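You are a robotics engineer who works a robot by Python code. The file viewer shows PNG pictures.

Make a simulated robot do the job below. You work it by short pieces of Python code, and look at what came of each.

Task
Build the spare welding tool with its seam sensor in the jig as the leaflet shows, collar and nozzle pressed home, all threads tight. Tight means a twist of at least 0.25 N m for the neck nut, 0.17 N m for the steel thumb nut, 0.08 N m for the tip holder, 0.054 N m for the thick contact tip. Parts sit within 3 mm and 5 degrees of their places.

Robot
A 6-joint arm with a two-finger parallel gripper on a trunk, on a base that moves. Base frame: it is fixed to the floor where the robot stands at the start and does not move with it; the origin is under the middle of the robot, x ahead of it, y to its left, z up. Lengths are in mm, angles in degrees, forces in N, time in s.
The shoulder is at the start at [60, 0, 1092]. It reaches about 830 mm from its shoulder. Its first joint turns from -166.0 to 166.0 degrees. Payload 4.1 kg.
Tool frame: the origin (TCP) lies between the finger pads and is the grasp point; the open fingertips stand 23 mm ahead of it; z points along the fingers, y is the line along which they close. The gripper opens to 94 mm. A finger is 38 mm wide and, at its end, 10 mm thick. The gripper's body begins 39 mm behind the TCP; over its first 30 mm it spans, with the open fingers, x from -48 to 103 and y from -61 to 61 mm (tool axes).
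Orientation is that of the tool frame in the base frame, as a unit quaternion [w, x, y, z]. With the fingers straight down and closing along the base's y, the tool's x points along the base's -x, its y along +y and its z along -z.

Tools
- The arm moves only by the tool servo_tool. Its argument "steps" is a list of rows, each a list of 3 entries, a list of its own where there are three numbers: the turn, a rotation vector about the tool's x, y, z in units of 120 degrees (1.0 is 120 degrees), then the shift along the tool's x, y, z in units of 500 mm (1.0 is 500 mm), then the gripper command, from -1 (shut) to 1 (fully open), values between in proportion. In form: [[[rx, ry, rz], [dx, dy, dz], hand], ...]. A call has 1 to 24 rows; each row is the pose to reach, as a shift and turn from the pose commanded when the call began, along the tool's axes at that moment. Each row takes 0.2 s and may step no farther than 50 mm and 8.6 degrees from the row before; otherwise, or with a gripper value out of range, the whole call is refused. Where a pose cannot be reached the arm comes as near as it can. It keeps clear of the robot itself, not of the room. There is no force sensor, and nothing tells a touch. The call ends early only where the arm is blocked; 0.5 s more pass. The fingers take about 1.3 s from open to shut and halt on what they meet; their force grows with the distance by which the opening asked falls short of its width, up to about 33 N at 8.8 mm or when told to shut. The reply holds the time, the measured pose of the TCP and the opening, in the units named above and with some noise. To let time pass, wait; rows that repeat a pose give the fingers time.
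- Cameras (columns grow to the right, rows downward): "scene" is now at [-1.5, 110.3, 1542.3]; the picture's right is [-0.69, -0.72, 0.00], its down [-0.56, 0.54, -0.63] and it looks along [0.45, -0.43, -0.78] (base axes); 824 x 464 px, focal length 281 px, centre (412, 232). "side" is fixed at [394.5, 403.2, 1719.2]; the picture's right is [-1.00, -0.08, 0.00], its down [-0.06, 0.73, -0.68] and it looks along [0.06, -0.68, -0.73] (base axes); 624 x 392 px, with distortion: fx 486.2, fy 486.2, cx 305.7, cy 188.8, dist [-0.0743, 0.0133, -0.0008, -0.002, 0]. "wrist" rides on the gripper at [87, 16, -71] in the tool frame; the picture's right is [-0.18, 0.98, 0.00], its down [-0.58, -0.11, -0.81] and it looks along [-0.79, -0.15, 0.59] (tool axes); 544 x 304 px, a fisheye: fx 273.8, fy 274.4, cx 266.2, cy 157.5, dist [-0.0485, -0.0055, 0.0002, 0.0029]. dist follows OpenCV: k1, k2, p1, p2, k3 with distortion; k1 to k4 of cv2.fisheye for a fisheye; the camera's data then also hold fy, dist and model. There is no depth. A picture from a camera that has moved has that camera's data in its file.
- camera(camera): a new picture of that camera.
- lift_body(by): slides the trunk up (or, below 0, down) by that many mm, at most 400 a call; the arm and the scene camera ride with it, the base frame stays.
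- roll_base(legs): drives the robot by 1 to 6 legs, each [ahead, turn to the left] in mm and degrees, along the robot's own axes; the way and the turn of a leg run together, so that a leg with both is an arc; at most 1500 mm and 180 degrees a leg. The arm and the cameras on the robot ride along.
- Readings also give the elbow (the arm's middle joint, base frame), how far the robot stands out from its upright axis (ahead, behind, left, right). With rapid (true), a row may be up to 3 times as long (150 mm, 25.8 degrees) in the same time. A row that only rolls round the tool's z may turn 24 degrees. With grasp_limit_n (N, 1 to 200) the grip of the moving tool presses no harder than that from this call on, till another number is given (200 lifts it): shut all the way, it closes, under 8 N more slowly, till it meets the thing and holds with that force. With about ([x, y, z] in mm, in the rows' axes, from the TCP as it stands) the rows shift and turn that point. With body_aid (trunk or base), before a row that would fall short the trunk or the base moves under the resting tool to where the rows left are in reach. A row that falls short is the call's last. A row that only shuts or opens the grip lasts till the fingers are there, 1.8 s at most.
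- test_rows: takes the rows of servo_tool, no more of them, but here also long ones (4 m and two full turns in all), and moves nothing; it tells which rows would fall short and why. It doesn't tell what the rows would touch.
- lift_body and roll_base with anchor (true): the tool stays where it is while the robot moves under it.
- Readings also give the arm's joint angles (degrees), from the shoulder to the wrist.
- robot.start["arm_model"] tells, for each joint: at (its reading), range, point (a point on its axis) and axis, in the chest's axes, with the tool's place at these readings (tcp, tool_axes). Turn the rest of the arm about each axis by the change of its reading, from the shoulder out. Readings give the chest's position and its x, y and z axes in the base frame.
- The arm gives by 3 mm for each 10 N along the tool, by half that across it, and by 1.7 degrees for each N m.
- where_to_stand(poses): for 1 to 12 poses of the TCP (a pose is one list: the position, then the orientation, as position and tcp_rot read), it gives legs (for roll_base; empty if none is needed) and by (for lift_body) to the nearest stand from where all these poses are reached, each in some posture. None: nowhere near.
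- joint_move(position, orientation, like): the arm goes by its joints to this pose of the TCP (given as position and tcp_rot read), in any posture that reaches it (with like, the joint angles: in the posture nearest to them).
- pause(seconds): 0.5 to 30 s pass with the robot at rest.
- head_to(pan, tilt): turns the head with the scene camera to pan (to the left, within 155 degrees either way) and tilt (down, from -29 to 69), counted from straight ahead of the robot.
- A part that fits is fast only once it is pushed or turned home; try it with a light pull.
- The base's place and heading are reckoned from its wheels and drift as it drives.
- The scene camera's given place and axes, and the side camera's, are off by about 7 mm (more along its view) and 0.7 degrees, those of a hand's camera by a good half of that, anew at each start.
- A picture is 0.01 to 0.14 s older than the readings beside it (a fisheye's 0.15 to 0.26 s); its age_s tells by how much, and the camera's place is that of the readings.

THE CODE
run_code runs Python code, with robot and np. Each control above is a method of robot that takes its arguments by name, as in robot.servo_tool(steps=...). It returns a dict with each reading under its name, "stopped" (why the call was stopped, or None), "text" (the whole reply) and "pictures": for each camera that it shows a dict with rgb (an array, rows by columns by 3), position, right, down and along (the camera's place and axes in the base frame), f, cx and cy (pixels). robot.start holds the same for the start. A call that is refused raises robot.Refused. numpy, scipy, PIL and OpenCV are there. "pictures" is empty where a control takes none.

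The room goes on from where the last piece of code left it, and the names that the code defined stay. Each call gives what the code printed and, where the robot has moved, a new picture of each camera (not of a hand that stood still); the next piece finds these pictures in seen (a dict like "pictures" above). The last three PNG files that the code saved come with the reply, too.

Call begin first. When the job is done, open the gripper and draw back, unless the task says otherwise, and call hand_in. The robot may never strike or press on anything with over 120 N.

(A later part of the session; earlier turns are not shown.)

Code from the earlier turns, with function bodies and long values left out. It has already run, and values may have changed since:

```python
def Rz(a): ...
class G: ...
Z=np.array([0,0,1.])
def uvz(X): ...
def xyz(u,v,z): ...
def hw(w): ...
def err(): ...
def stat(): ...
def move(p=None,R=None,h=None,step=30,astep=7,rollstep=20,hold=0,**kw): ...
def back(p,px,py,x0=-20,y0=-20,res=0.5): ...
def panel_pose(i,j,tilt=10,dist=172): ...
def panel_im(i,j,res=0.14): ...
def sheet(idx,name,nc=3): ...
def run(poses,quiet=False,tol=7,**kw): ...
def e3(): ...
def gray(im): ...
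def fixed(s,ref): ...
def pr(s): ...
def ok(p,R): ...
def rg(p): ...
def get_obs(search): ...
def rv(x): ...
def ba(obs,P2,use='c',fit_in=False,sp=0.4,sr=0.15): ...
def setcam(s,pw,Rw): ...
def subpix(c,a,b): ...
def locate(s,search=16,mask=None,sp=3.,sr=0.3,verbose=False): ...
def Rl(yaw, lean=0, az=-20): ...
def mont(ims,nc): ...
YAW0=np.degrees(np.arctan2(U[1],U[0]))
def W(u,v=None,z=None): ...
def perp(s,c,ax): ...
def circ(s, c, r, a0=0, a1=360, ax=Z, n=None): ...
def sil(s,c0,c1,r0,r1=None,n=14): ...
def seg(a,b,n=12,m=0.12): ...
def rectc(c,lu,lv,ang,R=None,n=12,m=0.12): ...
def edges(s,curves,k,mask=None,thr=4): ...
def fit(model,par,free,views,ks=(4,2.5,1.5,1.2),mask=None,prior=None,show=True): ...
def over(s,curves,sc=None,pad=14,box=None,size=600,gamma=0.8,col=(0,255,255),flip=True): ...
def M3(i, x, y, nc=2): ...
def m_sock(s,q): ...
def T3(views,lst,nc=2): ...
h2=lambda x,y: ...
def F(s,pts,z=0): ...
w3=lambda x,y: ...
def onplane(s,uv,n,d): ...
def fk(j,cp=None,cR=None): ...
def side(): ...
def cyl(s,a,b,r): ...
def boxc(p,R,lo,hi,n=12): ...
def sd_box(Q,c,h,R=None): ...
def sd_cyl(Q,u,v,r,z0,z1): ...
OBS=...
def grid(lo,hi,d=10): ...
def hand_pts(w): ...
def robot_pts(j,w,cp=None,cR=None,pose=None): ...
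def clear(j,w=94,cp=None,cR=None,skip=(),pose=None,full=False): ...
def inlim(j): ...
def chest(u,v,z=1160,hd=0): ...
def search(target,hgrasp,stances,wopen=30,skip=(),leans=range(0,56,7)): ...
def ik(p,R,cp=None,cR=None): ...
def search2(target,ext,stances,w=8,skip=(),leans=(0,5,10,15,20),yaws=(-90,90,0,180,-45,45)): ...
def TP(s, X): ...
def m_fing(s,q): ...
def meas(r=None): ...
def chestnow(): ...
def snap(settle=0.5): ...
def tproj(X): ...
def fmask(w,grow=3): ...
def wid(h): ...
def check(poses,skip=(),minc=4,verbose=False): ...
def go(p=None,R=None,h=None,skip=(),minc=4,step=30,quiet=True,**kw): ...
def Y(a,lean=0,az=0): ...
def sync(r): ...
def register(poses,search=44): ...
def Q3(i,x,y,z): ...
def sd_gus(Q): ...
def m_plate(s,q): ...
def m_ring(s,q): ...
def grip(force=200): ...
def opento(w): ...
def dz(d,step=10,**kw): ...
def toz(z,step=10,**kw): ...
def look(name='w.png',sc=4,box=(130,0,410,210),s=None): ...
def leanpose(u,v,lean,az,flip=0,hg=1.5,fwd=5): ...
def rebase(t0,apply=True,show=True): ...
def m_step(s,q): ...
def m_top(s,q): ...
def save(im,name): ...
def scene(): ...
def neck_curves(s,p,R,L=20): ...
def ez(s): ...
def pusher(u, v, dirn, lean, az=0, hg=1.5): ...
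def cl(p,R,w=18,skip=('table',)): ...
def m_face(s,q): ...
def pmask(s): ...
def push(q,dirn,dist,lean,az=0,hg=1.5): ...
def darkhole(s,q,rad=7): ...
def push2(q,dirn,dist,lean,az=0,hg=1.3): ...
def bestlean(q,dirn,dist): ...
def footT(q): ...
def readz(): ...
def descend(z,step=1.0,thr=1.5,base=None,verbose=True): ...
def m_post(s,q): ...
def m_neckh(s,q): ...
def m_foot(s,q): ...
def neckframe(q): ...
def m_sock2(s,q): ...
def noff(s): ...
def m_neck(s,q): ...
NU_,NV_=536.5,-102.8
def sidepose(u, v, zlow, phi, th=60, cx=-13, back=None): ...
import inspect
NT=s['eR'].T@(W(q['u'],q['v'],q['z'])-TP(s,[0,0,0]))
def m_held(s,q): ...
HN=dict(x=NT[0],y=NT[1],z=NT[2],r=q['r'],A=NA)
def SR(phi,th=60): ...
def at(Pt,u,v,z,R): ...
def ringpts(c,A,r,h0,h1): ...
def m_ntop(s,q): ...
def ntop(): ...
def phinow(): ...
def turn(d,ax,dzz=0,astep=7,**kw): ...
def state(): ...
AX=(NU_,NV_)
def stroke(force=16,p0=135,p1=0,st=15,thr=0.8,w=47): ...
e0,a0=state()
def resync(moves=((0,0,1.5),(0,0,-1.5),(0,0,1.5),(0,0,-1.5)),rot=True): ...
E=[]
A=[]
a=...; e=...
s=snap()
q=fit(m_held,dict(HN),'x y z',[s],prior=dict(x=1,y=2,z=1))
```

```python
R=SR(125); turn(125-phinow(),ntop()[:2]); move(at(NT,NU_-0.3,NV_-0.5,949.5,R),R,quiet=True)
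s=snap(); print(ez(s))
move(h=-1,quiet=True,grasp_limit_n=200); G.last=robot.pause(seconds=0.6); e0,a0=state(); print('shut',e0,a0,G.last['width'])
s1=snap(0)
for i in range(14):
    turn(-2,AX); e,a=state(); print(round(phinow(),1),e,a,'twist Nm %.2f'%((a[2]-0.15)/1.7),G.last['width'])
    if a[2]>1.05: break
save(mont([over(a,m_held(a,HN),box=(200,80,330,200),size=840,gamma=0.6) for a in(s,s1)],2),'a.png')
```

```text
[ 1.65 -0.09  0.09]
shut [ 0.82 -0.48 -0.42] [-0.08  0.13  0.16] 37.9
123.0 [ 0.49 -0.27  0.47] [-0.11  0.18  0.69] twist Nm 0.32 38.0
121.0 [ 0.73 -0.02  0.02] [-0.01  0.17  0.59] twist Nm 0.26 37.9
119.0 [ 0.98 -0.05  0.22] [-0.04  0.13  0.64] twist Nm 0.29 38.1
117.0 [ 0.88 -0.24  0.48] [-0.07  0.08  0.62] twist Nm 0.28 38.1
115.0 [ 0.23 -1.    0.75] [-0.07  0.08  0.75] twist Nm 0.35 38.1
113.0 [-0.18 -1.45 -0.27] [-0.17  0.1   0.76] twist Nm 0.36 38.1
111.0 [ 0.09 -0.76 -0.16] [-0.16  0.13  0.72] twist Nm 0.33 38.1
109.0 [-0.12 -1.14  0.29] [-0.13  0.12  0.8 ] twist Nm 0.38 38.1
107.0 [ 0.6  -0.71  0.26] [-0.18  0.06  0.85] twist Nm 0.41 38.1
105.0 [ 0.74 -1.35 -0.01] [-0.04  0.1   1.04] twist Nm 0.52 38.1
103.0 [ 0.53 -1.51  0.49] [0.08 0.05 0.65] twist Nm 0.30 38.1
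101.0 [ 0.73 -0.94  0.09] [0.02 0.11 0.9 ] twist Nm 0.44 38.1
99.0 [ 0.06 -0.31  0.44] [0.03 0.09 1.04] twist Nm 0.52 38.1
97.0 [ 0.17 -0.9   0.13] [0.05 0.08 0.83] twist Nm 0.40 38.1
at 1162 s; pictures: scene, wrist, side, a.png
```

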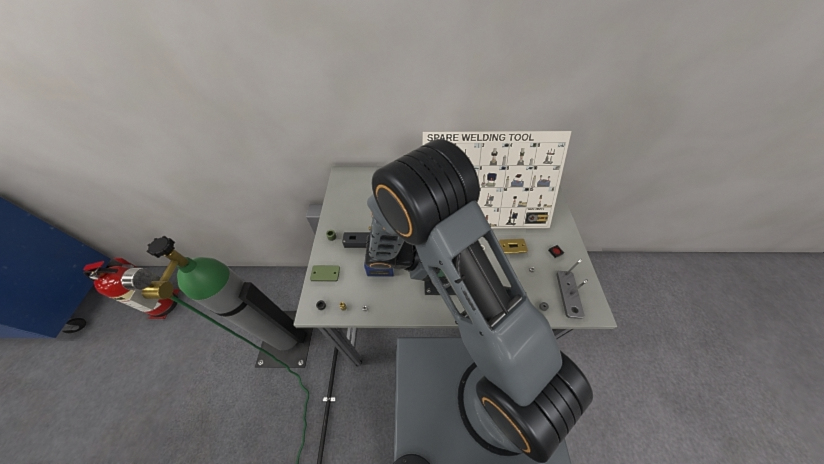

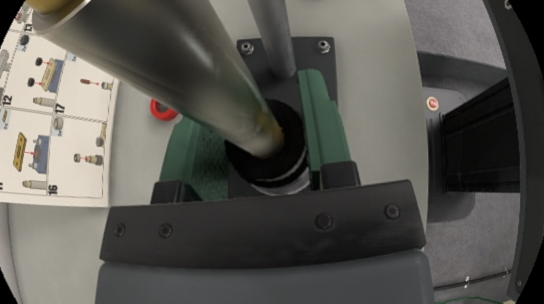

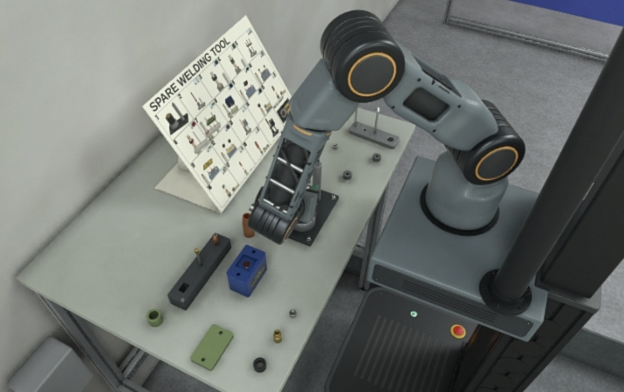

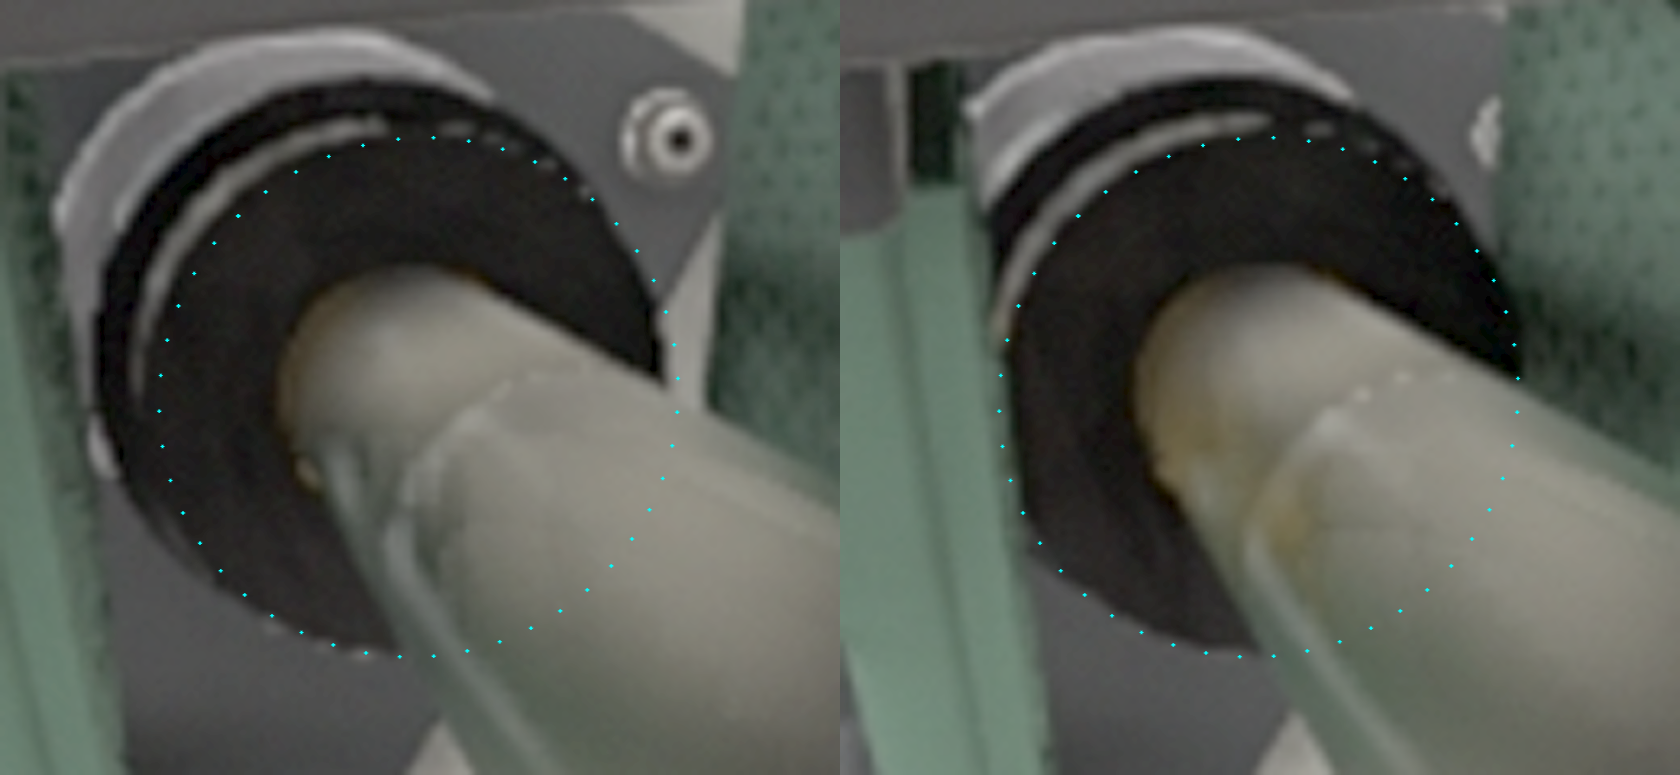

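```python
for i in range(2):
    turn(-2,AX); e,a=state(); print(round(phinow(),1),e,a,'twist Nm %.2f'%((a[2]-0.15)/1.7),G.last['width'])
opento(54); print('open',state())
G.held=None
d=Rz(YAW0+phinow())[:,0]
print(go(G.p+d*45+Z*25,skip=('jig',),step=12))
resync()
s=snap(); save(over(s,[],box=(150,0,400,200),size=1000,gamma=0.6),'a.png')
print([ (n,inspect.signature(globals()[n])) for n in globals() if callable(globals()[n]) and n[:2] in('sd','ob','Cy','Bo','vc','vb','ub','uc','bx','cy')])
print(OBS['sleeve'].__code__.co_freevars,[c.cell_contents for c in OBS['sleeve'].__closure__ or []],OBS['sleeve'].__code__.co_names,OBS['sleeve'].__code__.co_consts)
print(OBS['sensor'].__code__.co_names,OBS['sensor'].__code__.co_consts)
```

```text
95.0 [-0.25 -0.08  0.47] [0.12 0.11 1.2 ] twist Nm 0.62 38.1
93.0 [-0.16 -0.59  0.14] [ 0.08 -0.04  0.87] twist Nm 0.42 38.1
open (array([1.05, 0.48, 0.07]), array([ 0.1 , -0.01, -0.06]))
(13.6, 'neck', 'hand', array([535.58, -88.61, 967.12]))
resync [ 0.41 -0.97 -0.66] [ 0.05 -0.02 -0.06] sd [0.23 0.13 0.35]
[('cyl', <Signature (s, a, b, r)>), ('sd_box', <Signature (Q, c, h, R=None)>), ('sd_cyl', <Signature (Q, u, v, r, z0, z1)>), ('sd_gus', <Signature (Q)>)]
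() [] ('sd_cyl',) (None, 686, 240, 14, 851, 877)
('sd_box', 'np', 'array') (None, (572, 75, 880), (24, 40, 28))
at 1172 s; pictures: scene, wrist, side, a.png
```

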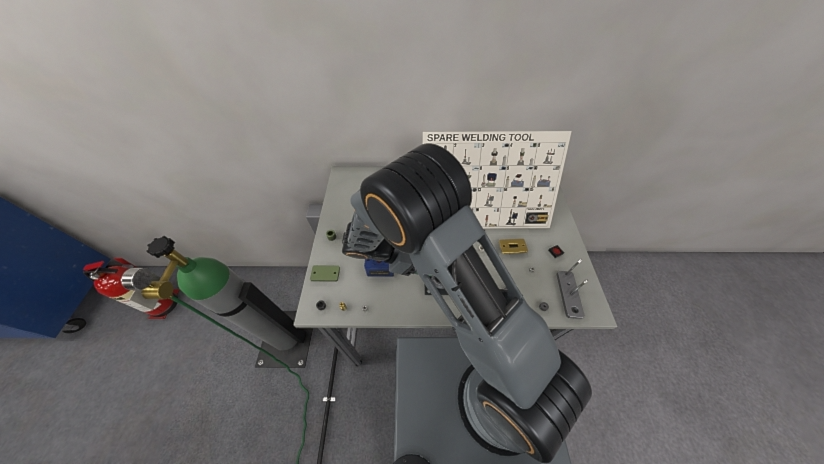

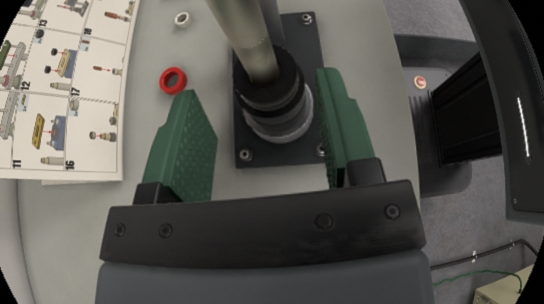

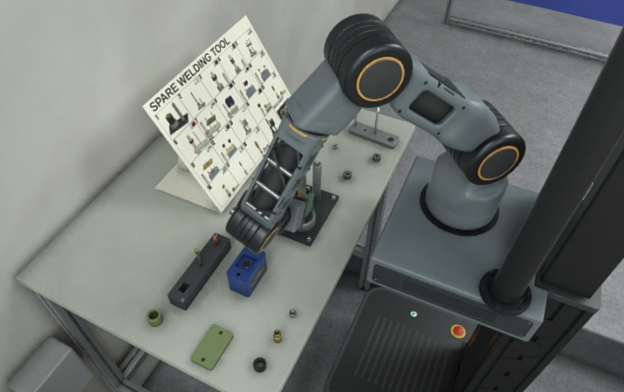

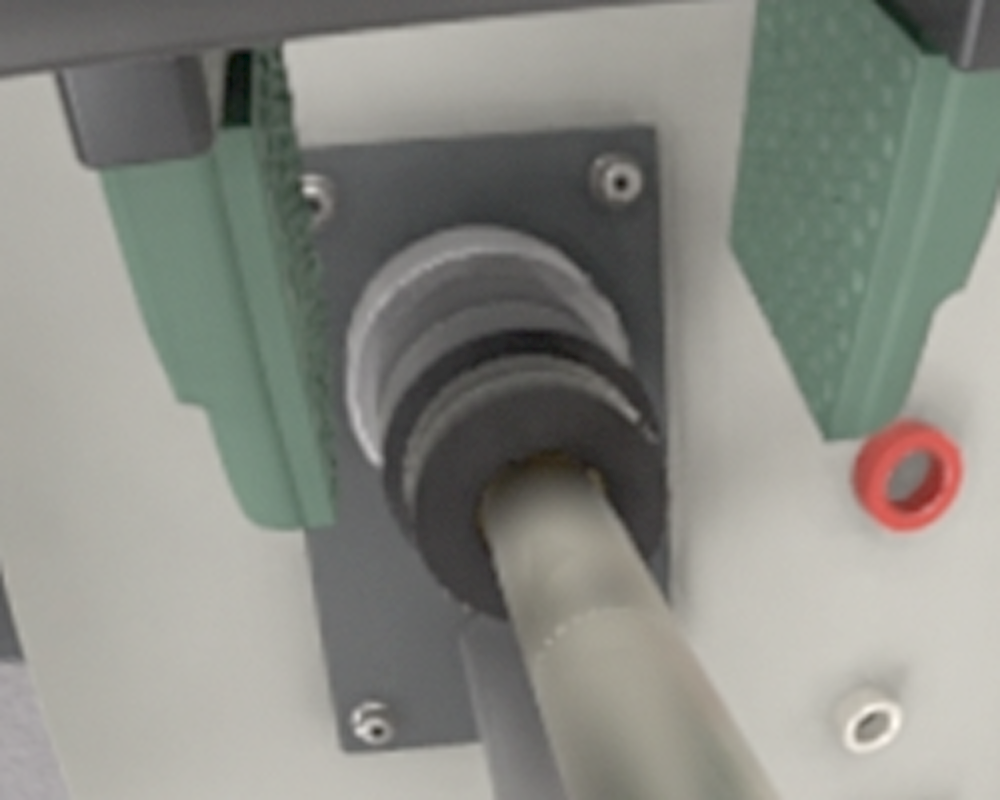

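```python
OBS['nutj']=lambda Q: sd_cyl(Q,536.5,-102.8,20,930,950)
for phi in (120,135,150,165,180):
    p,R=sidepose(686,240,857,phi,62,back=4); print(phi,cl(p,R,42,skip=('sleeve',)),ik(p,R,*chestnow()))
p,R=sidepose(686,240,857,150,62,back=4)
print(go(xyz(535,0,1030),G.R,hw(46)))
print(go(p+Z*130,R))
print(go(p+Z*55,R))
s=snap(); SL=fit(m_top,dict(u=686,v=240,z=876,h=25,r=14,ri=9.5),'u v r ri',[s],ks=(7,4,2.5,1.5)); save(over(s,m_top(s,SL),size=700,pad=30),'a.png'); sA=s
```

```text
120 None None
135 None None
150 [(6.0, 'table', 'hand'), (6.2, 'rack', 'hand'), (13.1, 'gplate', 'hand')] [-56.67  84.67   0.    44.06 -68.7   71.25 -55.4 ]
165 [(6.0, 'table', 'hand'), (9.0, 'rack', 'hand'), (16.2, 'gplate', 'hand')] [-55.92  75.5    0.    64.02 -83.43  57.67 -46.92]
180 [(6.0, 'table', 'hand'), (6.1, 'rack', 'hand'), (22.8, 'gplate', 'hand')] [ -53.89   69.89    0.     77.13 -103.27   47.93  -36.86]
(30.1, 'neck', 'hand', array([534.26, -44.69, 993.72]))
(65.3, 'liner', 'hand', array([ 607.3 ,  121.85, 1022.29]))
(34.6, 'rack', 'hand', array([679.6 , 243.69, 939.57]))
u=684.29(0.06) v=242.34(0.05) r=13.74(0.07) ri=9.25(0.04) | n 87/90 med 0.19 px
at 1177 s; pictures: scene, wrist, side, a.png
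```

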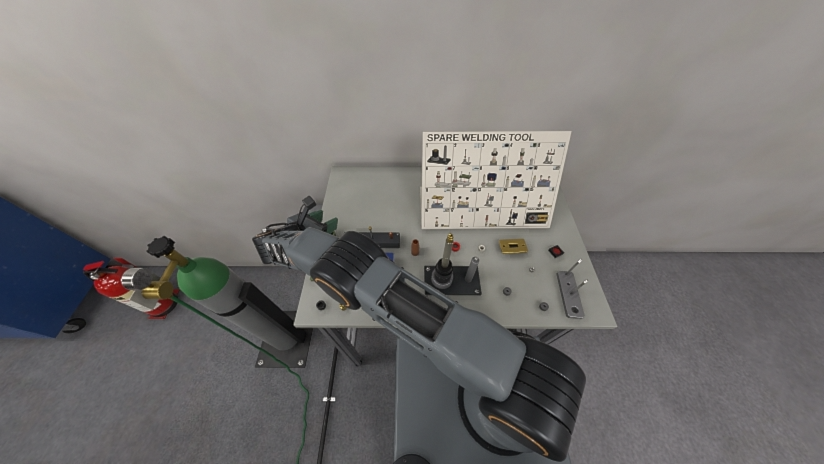

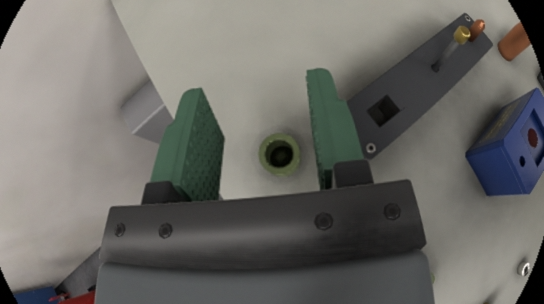

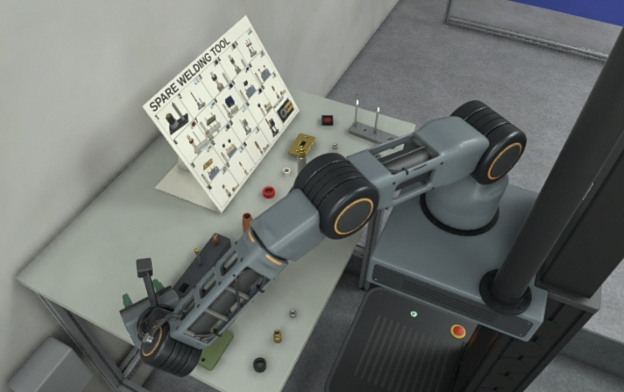

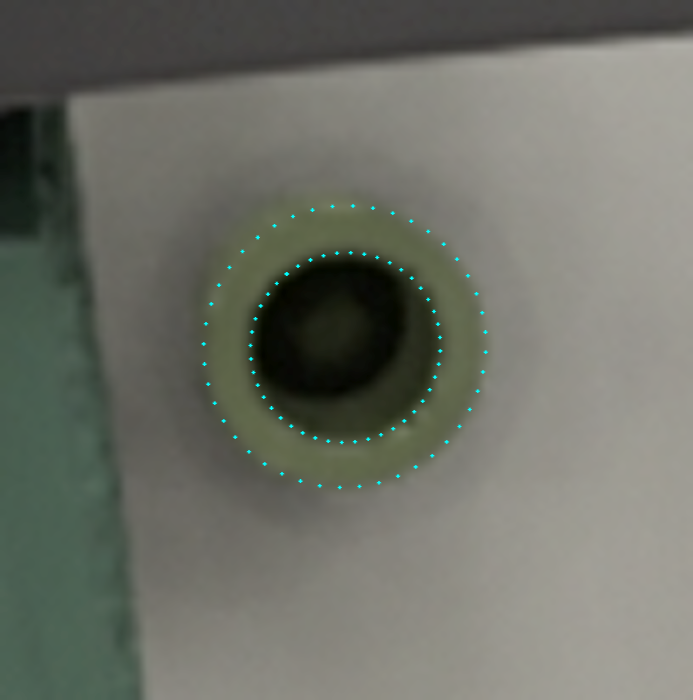

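```python
p,R=sidepose(684.3,242.3,859,165,62,back=4); print(cl(p,R,40,skip=('sleeve',)))
print(go(p+Z*40+xyz(-35,-25,15),R,hw(40))); sB=snap()
SL=fit(m_top,SL,'u v z r ri',[sA,sB],ks=(4,2.5,1.5))
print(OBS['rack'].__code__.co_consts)
rk=boxc(xyz(0,0,0),Rz(YAW0),(643,23,851),(685,199,879),n=20)
save(mont([over(sB,m_ring(sB,SL),size=700,pad=30),over(sB,rk,box=(250,0,544,200),size=900)],2),'a.png')
```

```text
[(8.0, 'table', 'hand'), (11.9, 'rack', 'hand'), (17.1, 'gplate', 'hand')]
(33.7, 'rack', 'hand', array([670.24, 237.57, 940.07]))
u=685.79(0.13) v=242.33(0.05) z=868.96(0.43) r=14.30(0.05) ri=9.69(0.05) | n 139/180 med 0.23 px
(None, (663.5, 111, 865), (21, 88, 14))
at 1178 s; pictures: scene, wrist, side, a.png
```

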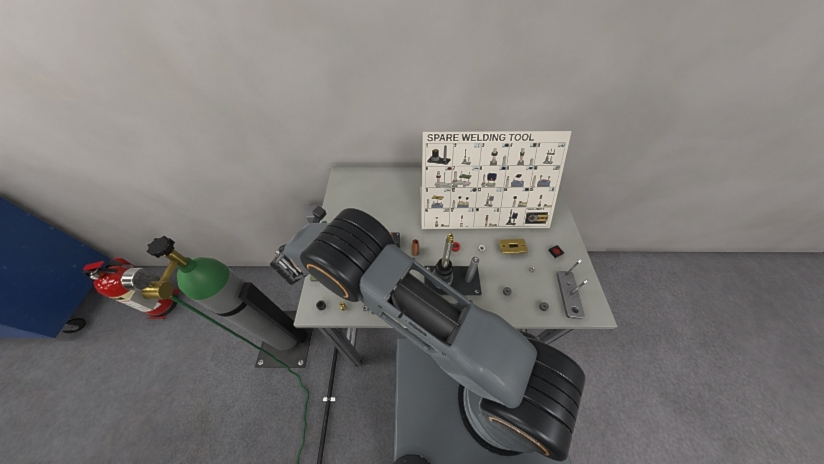

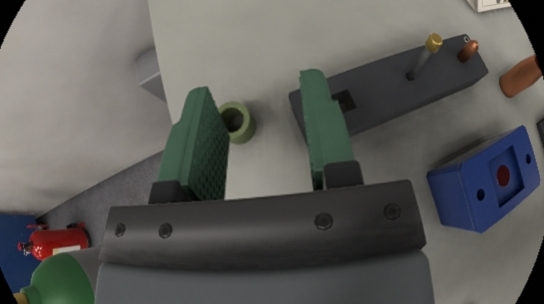

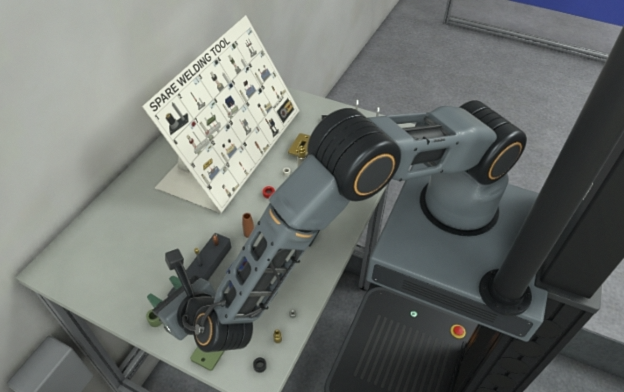

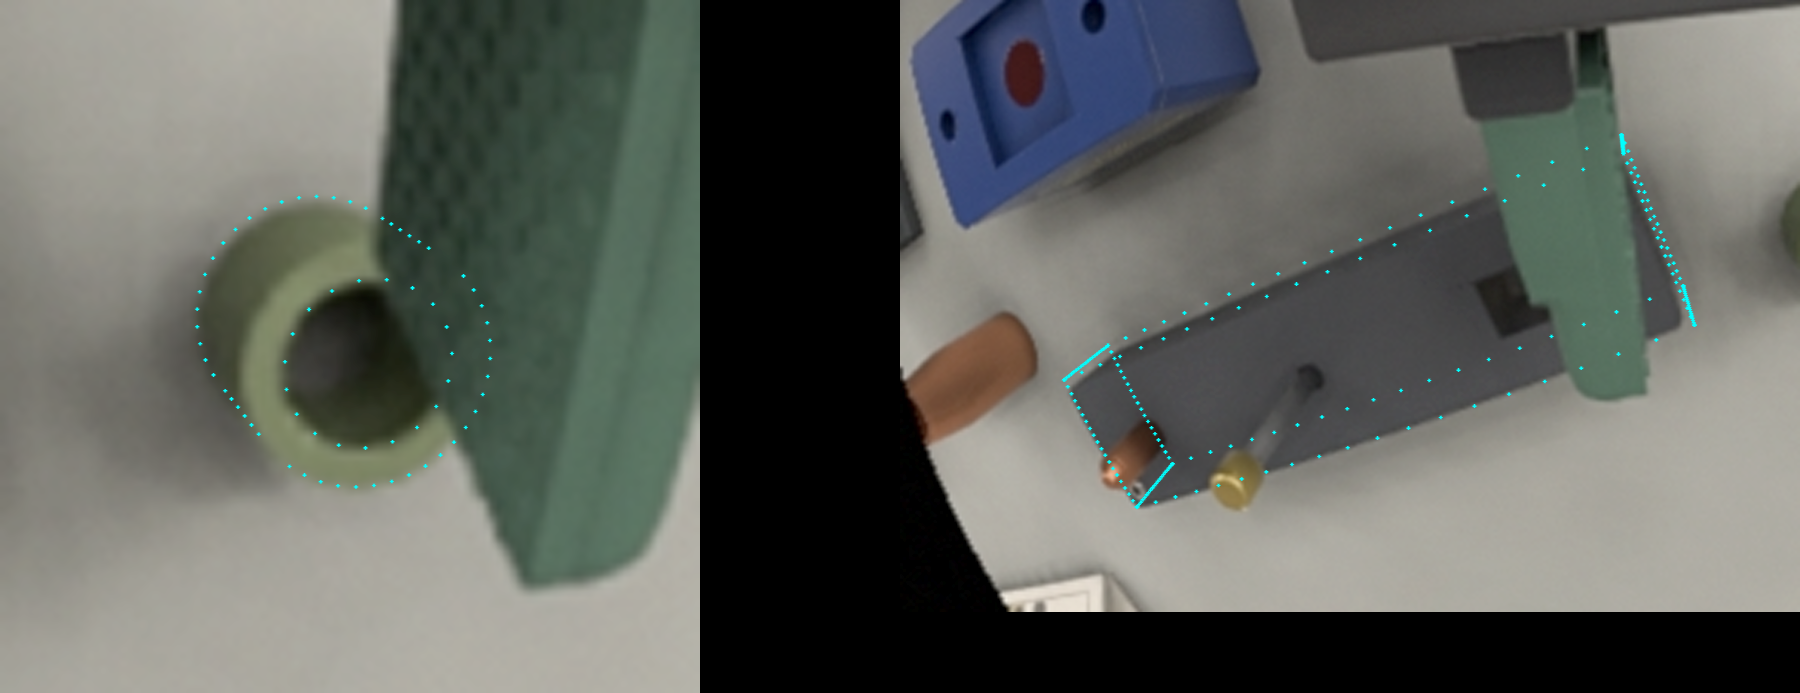

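```python
SL=fit(m_top,dict(SL,z=874),'u v r ri',[sA],ks=(2.5,1.5))
p,R=sidepose(SL['u'],SL['v'],857,165,62,back=4)
print(go(p+Z*35,R)); print(go(p,R,skip=('sleeve','table'),step=10))
s=snap(); q=fit(m_top,SL,'u v r ri',[s],ks=(4,2.5,1.5)); print(ez(s),err()[1])
d=s['eR'].T@(W(q['u'],q['v'],q['z'])-TP(s,[0,0,0])); print('in tool',d)
if abs(d[1])<2.5:
    move(G.p+G.R[:,1]*d[1],quiet=True); grip(200); s=snap(); q=fit(m_top,q,'u v r ri',[s],ks=(4,2.5,1.5))
    NT=s['eR'].T@(W(q['u'],q['v'],q['z'])-TP(s,[0,0,0])); NA=s['eR'].T@Z; print(NT,NA)
    OBS.pop('sleeve'); dz(35); s1=snap()
    HN=dict(x=NT[0],y=NT[1],z=NT[2],r=q['r'],ri=q['ri'],A=NA)
    save(mont([over(a,m_held(a,HN),size=800,pad=20,gamma=0.7) for a in(s,s1)],2),'a.png')
```

```text
u=684.70(0.06) v=242.37(0.05) r=13.90(0.07) ri=9.35(0.04) | n 88/90 med 0.19 px
(15.6, 'sleeve', 'hand', array([677.56, 244.28, 919.57]))
(11.9, 'rack', 'hand', array([677.56, 244.28, 884.57]))
u=684.89(0.06) v=241.17(0.04) r=13.72(0.04) ri=9.38(0.05) | n 86/90 med 0.29 px
[-0.58  0.8   1.06] [ 0.07 -0.24  0.24]
in tool [-6.06  1.58 12.68]
grip width 26.5 err [-0.23  2.86  0.17]
u=683.86(0.04) v=241.34(0.08) r=13.70(0.06) ri=9.34(0.05) | n 56/90 med 0.20 px
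[-5.77  0.46 11.79] [ 0.88 -0.   -0.47]
at 1185 s; pictures: scene, wrist, side, a.png
```

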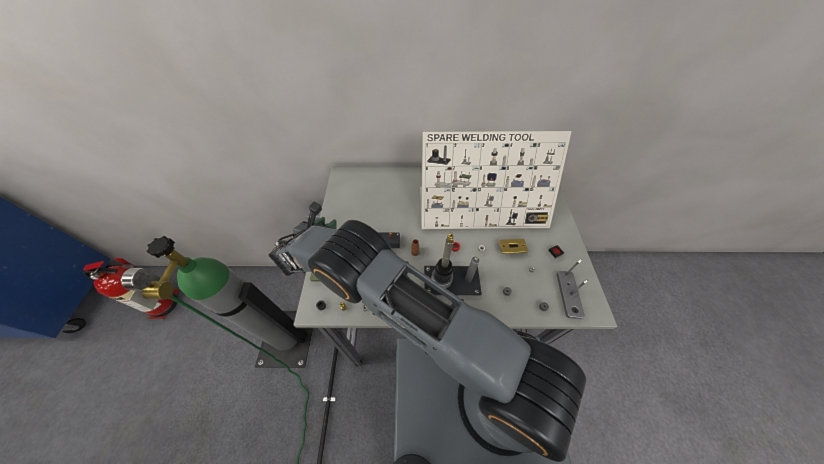

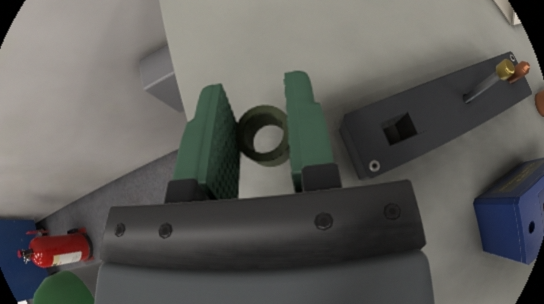

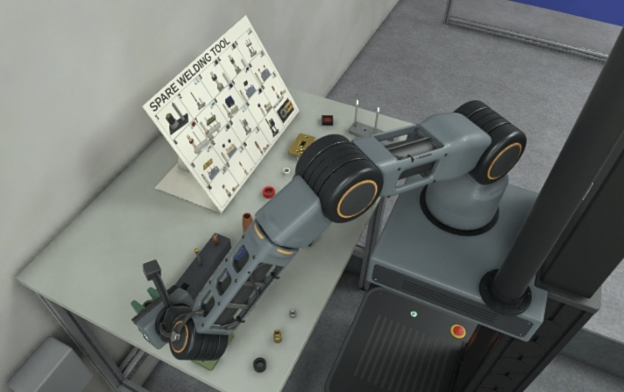

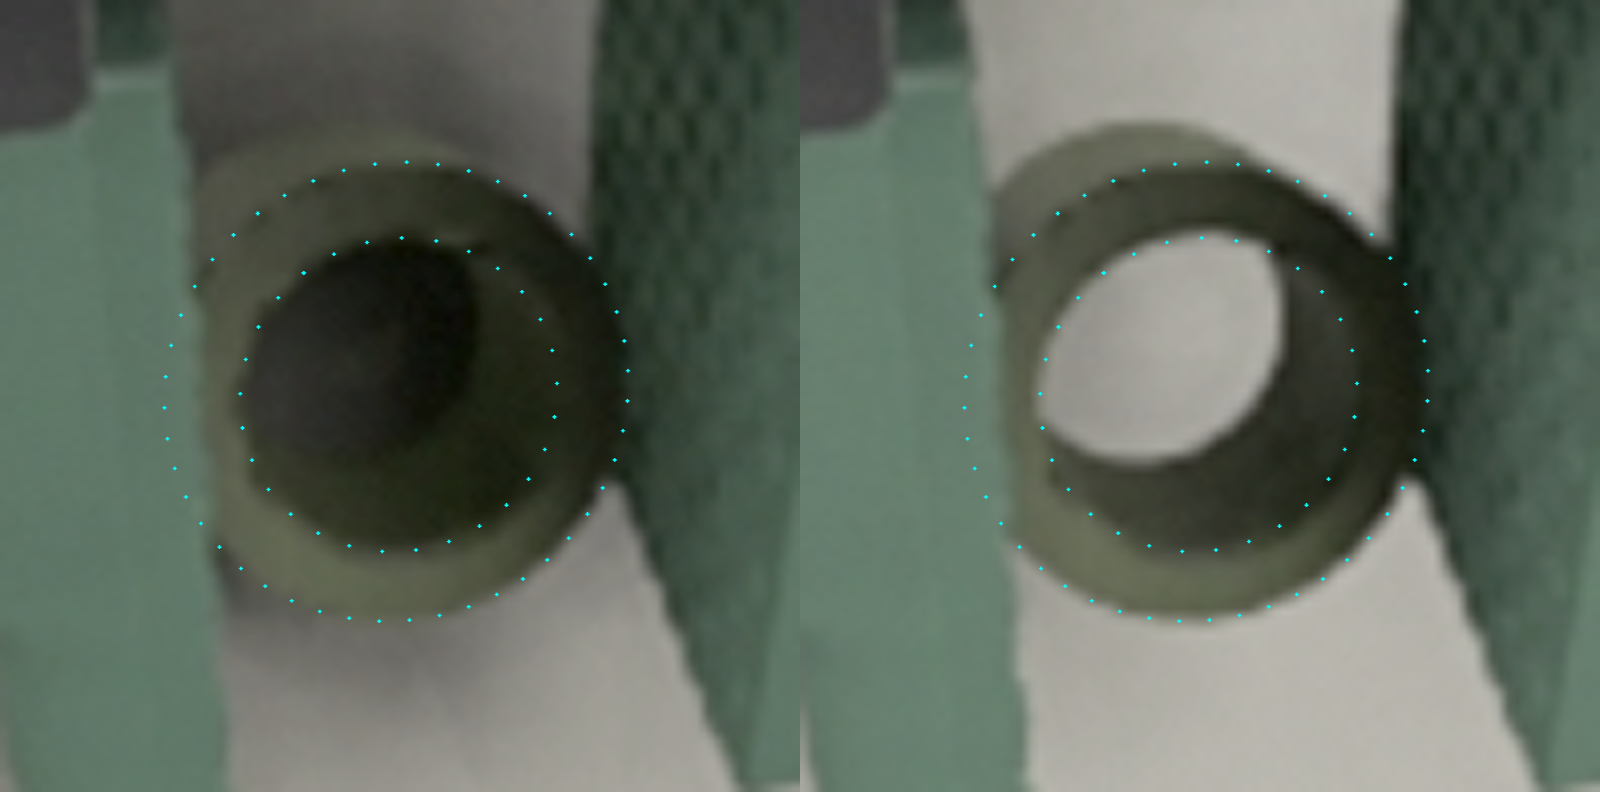

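```python
G.held=ringpts(NT,NA,14,0,-25)
R=SR(165,62); print(go(at(NT,660,220,1010,R),R))
R=SR(100,62); print(go(at(NT,560,0,1125,R),R)); resync()
R=SR(100,62); print(go(at(NT,NU_,NV_-0.3,1125,R),R))
dz(1092-ntop()[2],8)
def m_nt(s,q):
    c=W(q['u'],q['v'],q['z']); return [circ(s,c,q['r'],n=30),circ(s,c,q['ri'],n=24)]
def neckrel(s,show=True):
    qq=fit(m_nt,dict(u=NU_,v=NV_,z=1085.5,r=5.35,ri=3.85),'u v r ri',[s],ks=(3,2,1.5,1.2),prior=dict(r=0.1,ri=0.1),show=show)
    c=uvz(TP(s,NT)); return qq,np.array([qq['u'],qq['v']])-c[:2]
s=snap(); qq,d=neckrel(s); print(ez(s),'neck - part',d)
save(mont([over(s,c,box=(228,100,302,174),size=800,gamma=0.6) for c in([],m_held(s,HN)+m_nt(s,qq))],2),'a.png')
```

```text
(29.1, 'rack', 'hand', array([674.44, 240.49, 930.8 ]))
(85.8, 'neck', 'held', array([ 559.12,    7.67, 1135.63]))
resync [-0.1   1.57  1.23] [ 0.09 -0.11  0.23] sd [0.36 0.33 0.65]
(14.1, 'neck', 'held', array([ 538.22,  -83.8 , 1135.76]))
u=535.86(0.06) v=-103.31(0.06) r=5.27(0.06) ri=3.70(0.06) | n 48/54 med 0.23 px
[-2.2  -1.04  0.09] neck - part [0.76 0.45]
at 1196 s; pictures: scene, wrist, side, a.png
```

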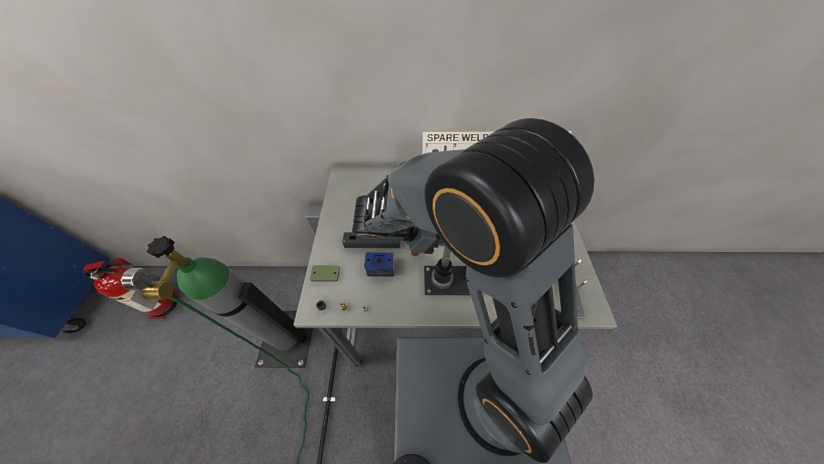

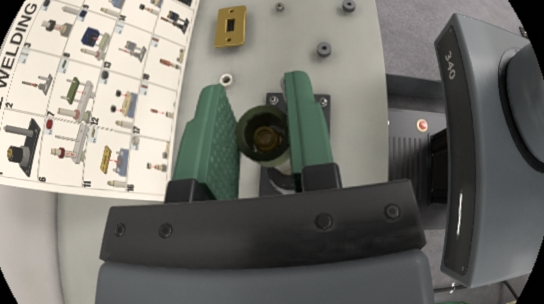

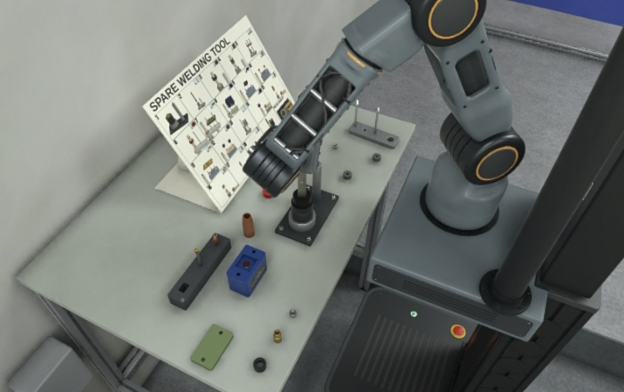

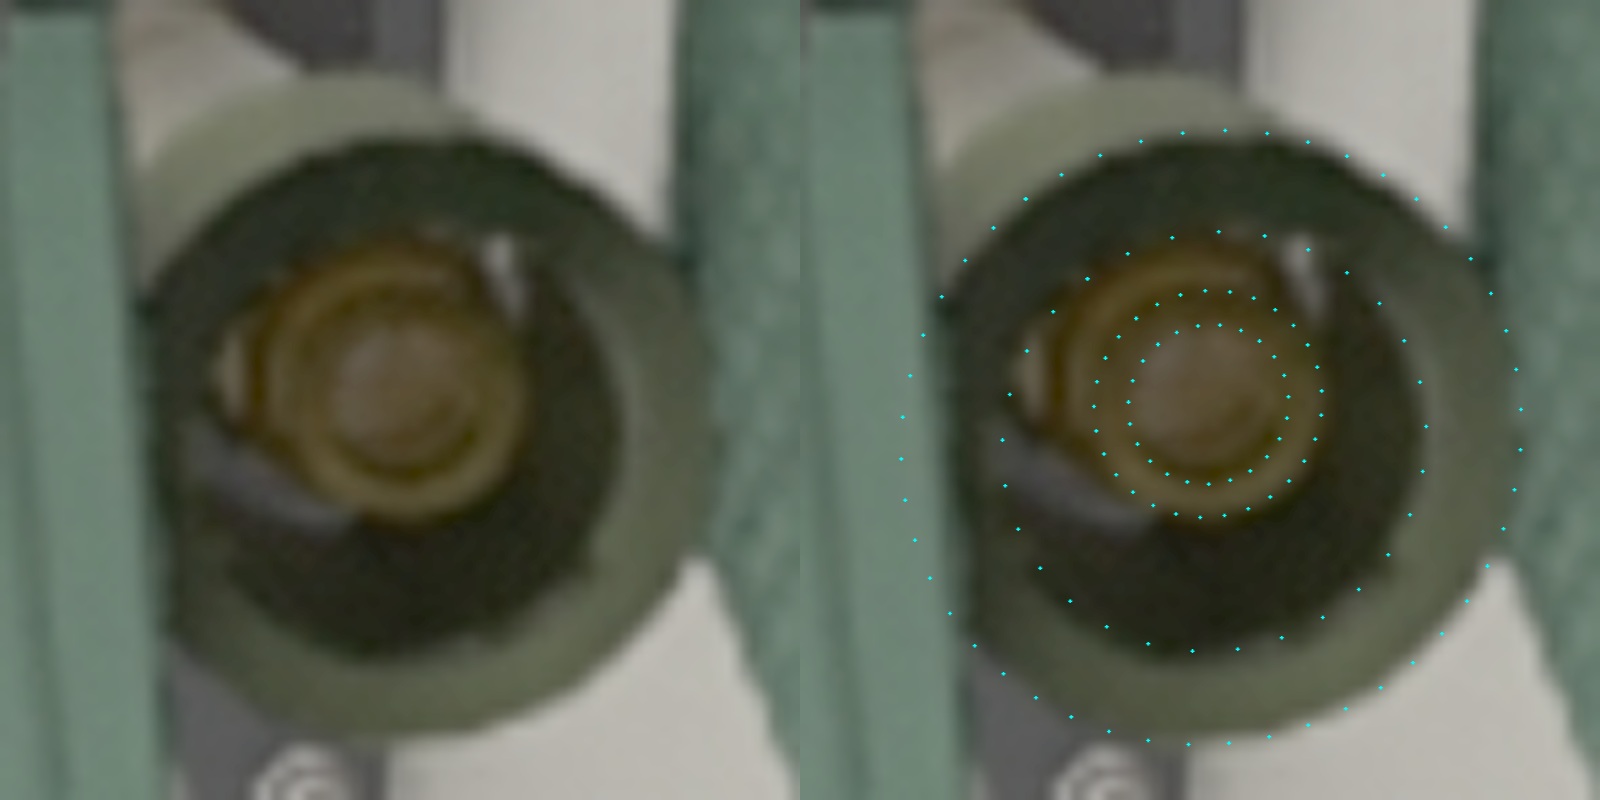

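```python
move(G.p+xyz(0.75,0.6,-2),quiet=True); s=snap(); qq,d=neckrel(s); print(ez(s),'neck - part',d)
zc=descend(G.p[2]-16,2.0,1.6)
s2=snap(); print(ez(s2),ntop(),err()[1])
save(mont([over(a,m_held(a,HN),box=(228,100,302,174),size=800,gamma=0.6) for a in(s,s2)],2),'a.png')
```

```text
u=536.09(0.06) v=-102.50(0.07) r=6.07(0.05) ri=4.48(0.08) | n 51/54 med 0.33 px
[-0.95 -1.79  0.23] neck - part [-0.57  1.16]
free [(1094.6, 0.7), (1092.6, 0.2), (1090.6, -0.3), (1088.6, -0.7), (1086.6, -0.9), (1084.6, -0.7)] lat [-0.59 -0.49]
[-0.59 -0.48 -0.46] [ 537.25 -102.5  1074.  ] [ 0.16 -0.09  0.15]
at 1206 s; pictures: scene, wrist, side, a.png
```

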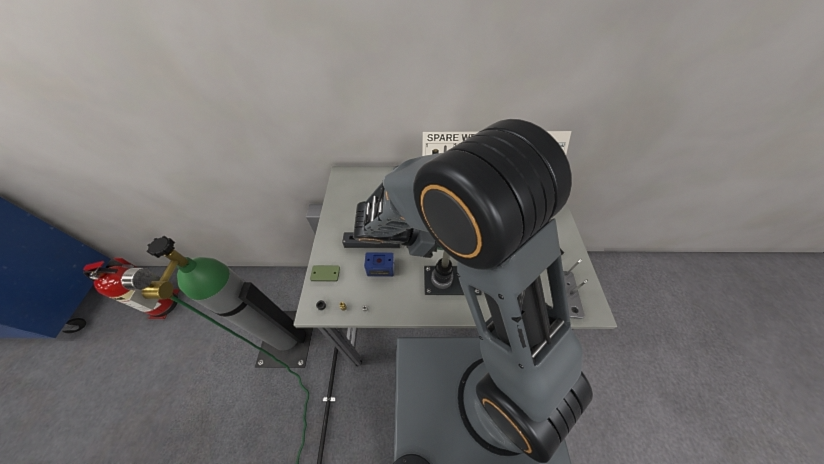

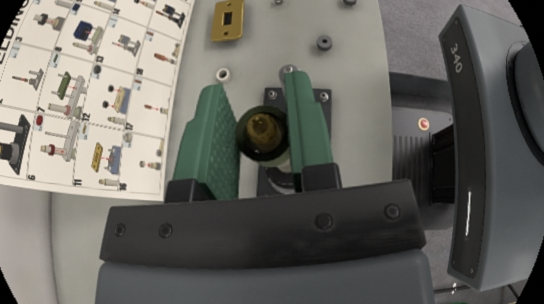

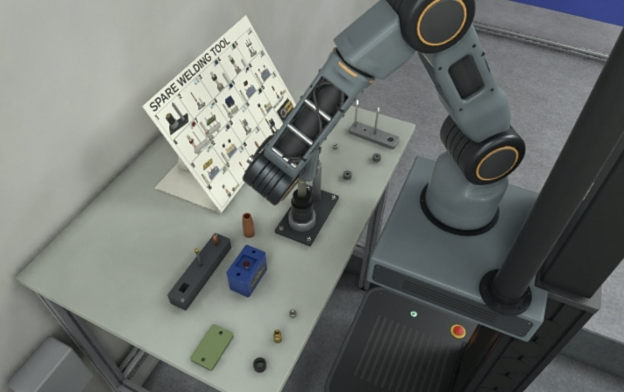

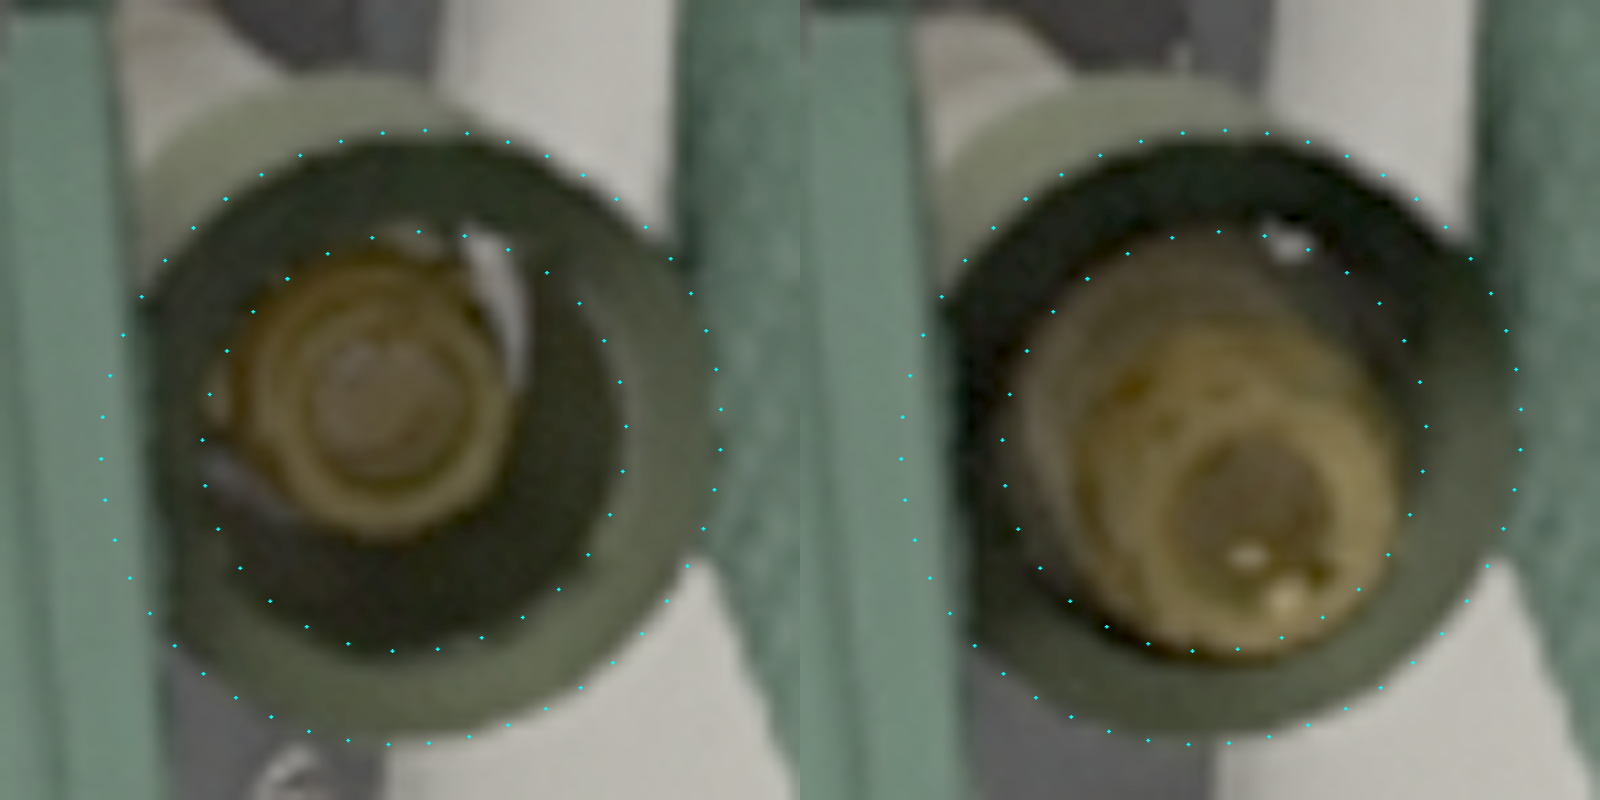

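```python
for z in (1060,1045,1032,1024,1016,1008,995,985,978):
    c=go(G.p+Z*(z-ntop()[2]),minc=-30,step=6); e,a=state(); print(z,e,a,cl(G.p,G.R,27,skip=('jig','nutj'))[:2])
    if e[2]>2.5: break
else:
    zc=descend(G.p[2]-10,1.0,1.6); print(ntop(),zc-G.p[2]+ntop()[2] if zc else None)
s=snap(); save(over(s,m_held(s,HN),box=(200,80,330,200),size=840,gamma=0.6),'a.png')
```

```text
1060 [-1.1  -0.47  0.4 ] [ 0.01 -0.1   0.11] [(3.4, 'neck', 'hand'), (85.1, 'post', 'hand')]
1045 [-0.24 -0.94 -0.41] [ 0.13 -0.12  0.19] [(3.3, 'neck', 'hand'), (75.5, 'post', 'hand')]
1032 [-1.09 -0.7  -0.48] [0.03 0.08 0.02] [(3.4, 'neck', 'hand'), (68.7, 'post', 'hand')]
1024 [-1.09 -0.52 -1.12] [ 0.07 -0.03  0.09] [(3.3, 'neck', 'hand'), (65.0, 'post', 'hand')]
1016 [-1.22  0.28 -0.65] [ 0.03 -0.06  0.06] [(3.4, 'neck', 'hand'), (61.3, 'post', 'hand')]
1008 [-1.03 -1.01 -0.61] [ 0.06 -0.04  0.06] [(3.3, 'neck', 'hand'), (57.5, 'post', 'hand')]
995 [-1.23  0.36  0.29] [ 0.04 -0.04  0.05] [(3.3, 'neck', 'hand'), (51.4, 'post', 'hand')]
985 [-0.7  -0.45  0.09] [-0.05  0.06  0.12] [(3.4, 'neck', 'hand'), (46.9, 'post', 'hand')]
978 [-0.84 -0.87 -0.8 ] [ 0.   -0.05  0.19] [(3.3, 'neck', 'hand'), (44.8, 'post', 'hand')]
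contact [(987.6, 0.9), (986.6, -0.2), (985.6, 0.8), (984.6, 1.6)] lat [-0.61  0.47] -> z 985.6
[ 537.25 -102.5   974.  ] 974.9305344627036
at 1222 s; pictures: scene, wrist, side, a.png
```

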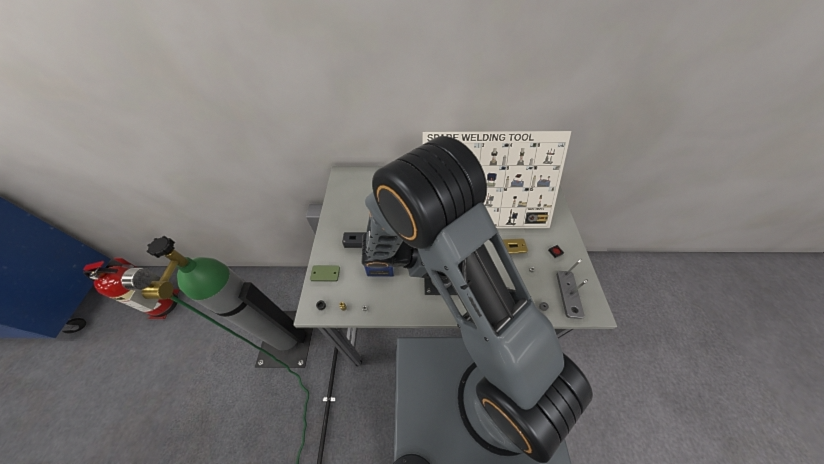

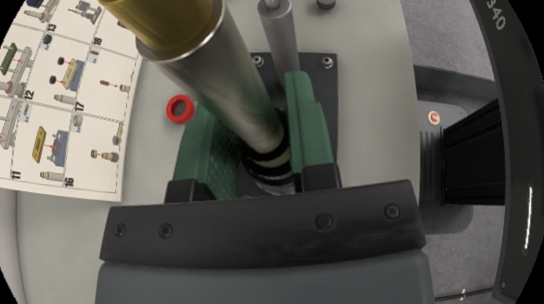

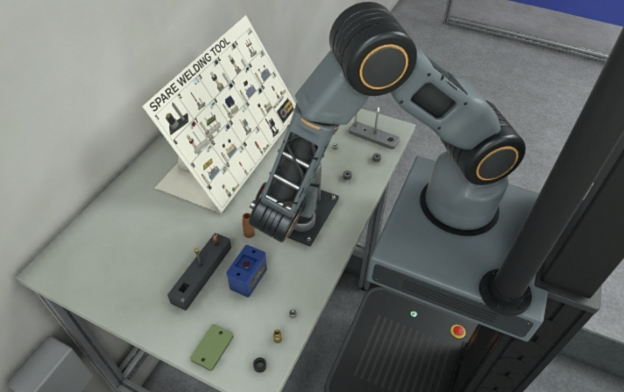

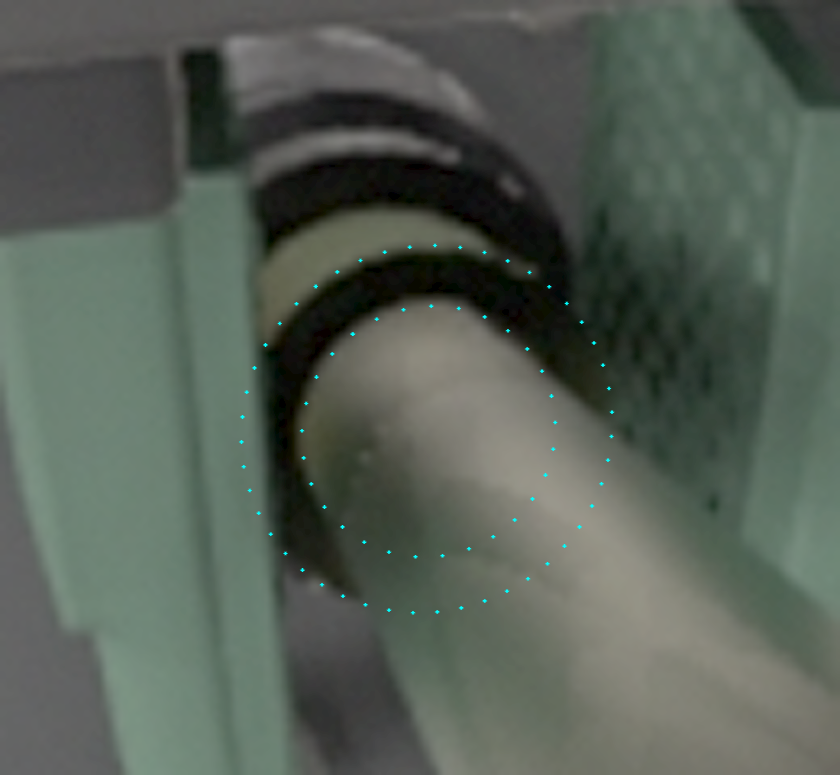

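```python
for i in range(6):
    dz(-1,tol=12); e,a=state(); print(round(ntop()[2],1),e,a)
    if e[2]>1.8: break
dz(max(0,e[2]-0.5),tol=12); opento(44); G.held=None
OBS['sleevej']=lambda Q: sd_cyl(Q,536.5,-102.8,14,949,975)
d=Rz(YAW0+phinow())[:,0]
print(go(G.p+d*50+Z*15,skip=('jig',),step=12,minc=2))
print(go(G.p+d*10-Z*10,SR(100,75),skip=('jig',),step=12))
s=snap(); q=fit(m_ring,dict(u=NU_,v=NV_,z=973,h=24,r=14),'u v z h',[s],prior=dict(u=0.7,v=0.7)); save(over(s,m_ring(s,q),size=900,pad=50,gamma=0.7),'a.png')
```

```text
973.0 [-0.61  0.49  1.89] [-0.18 -0.12  0.15]
(6.8, 'sleevej', 'hand', array([534.63, -84.99, 988.01]))
(29.6, 'neck', 'hand', array([527.11, -42.31, 996.68]))
u=536.20(0.19) v=-102.55(0.60) z=973.04(0.53) h=22.59(0.47) | n 42/51 med 0.17 px
at 1227 s; pictures: scene, wrist, side, a.png
```

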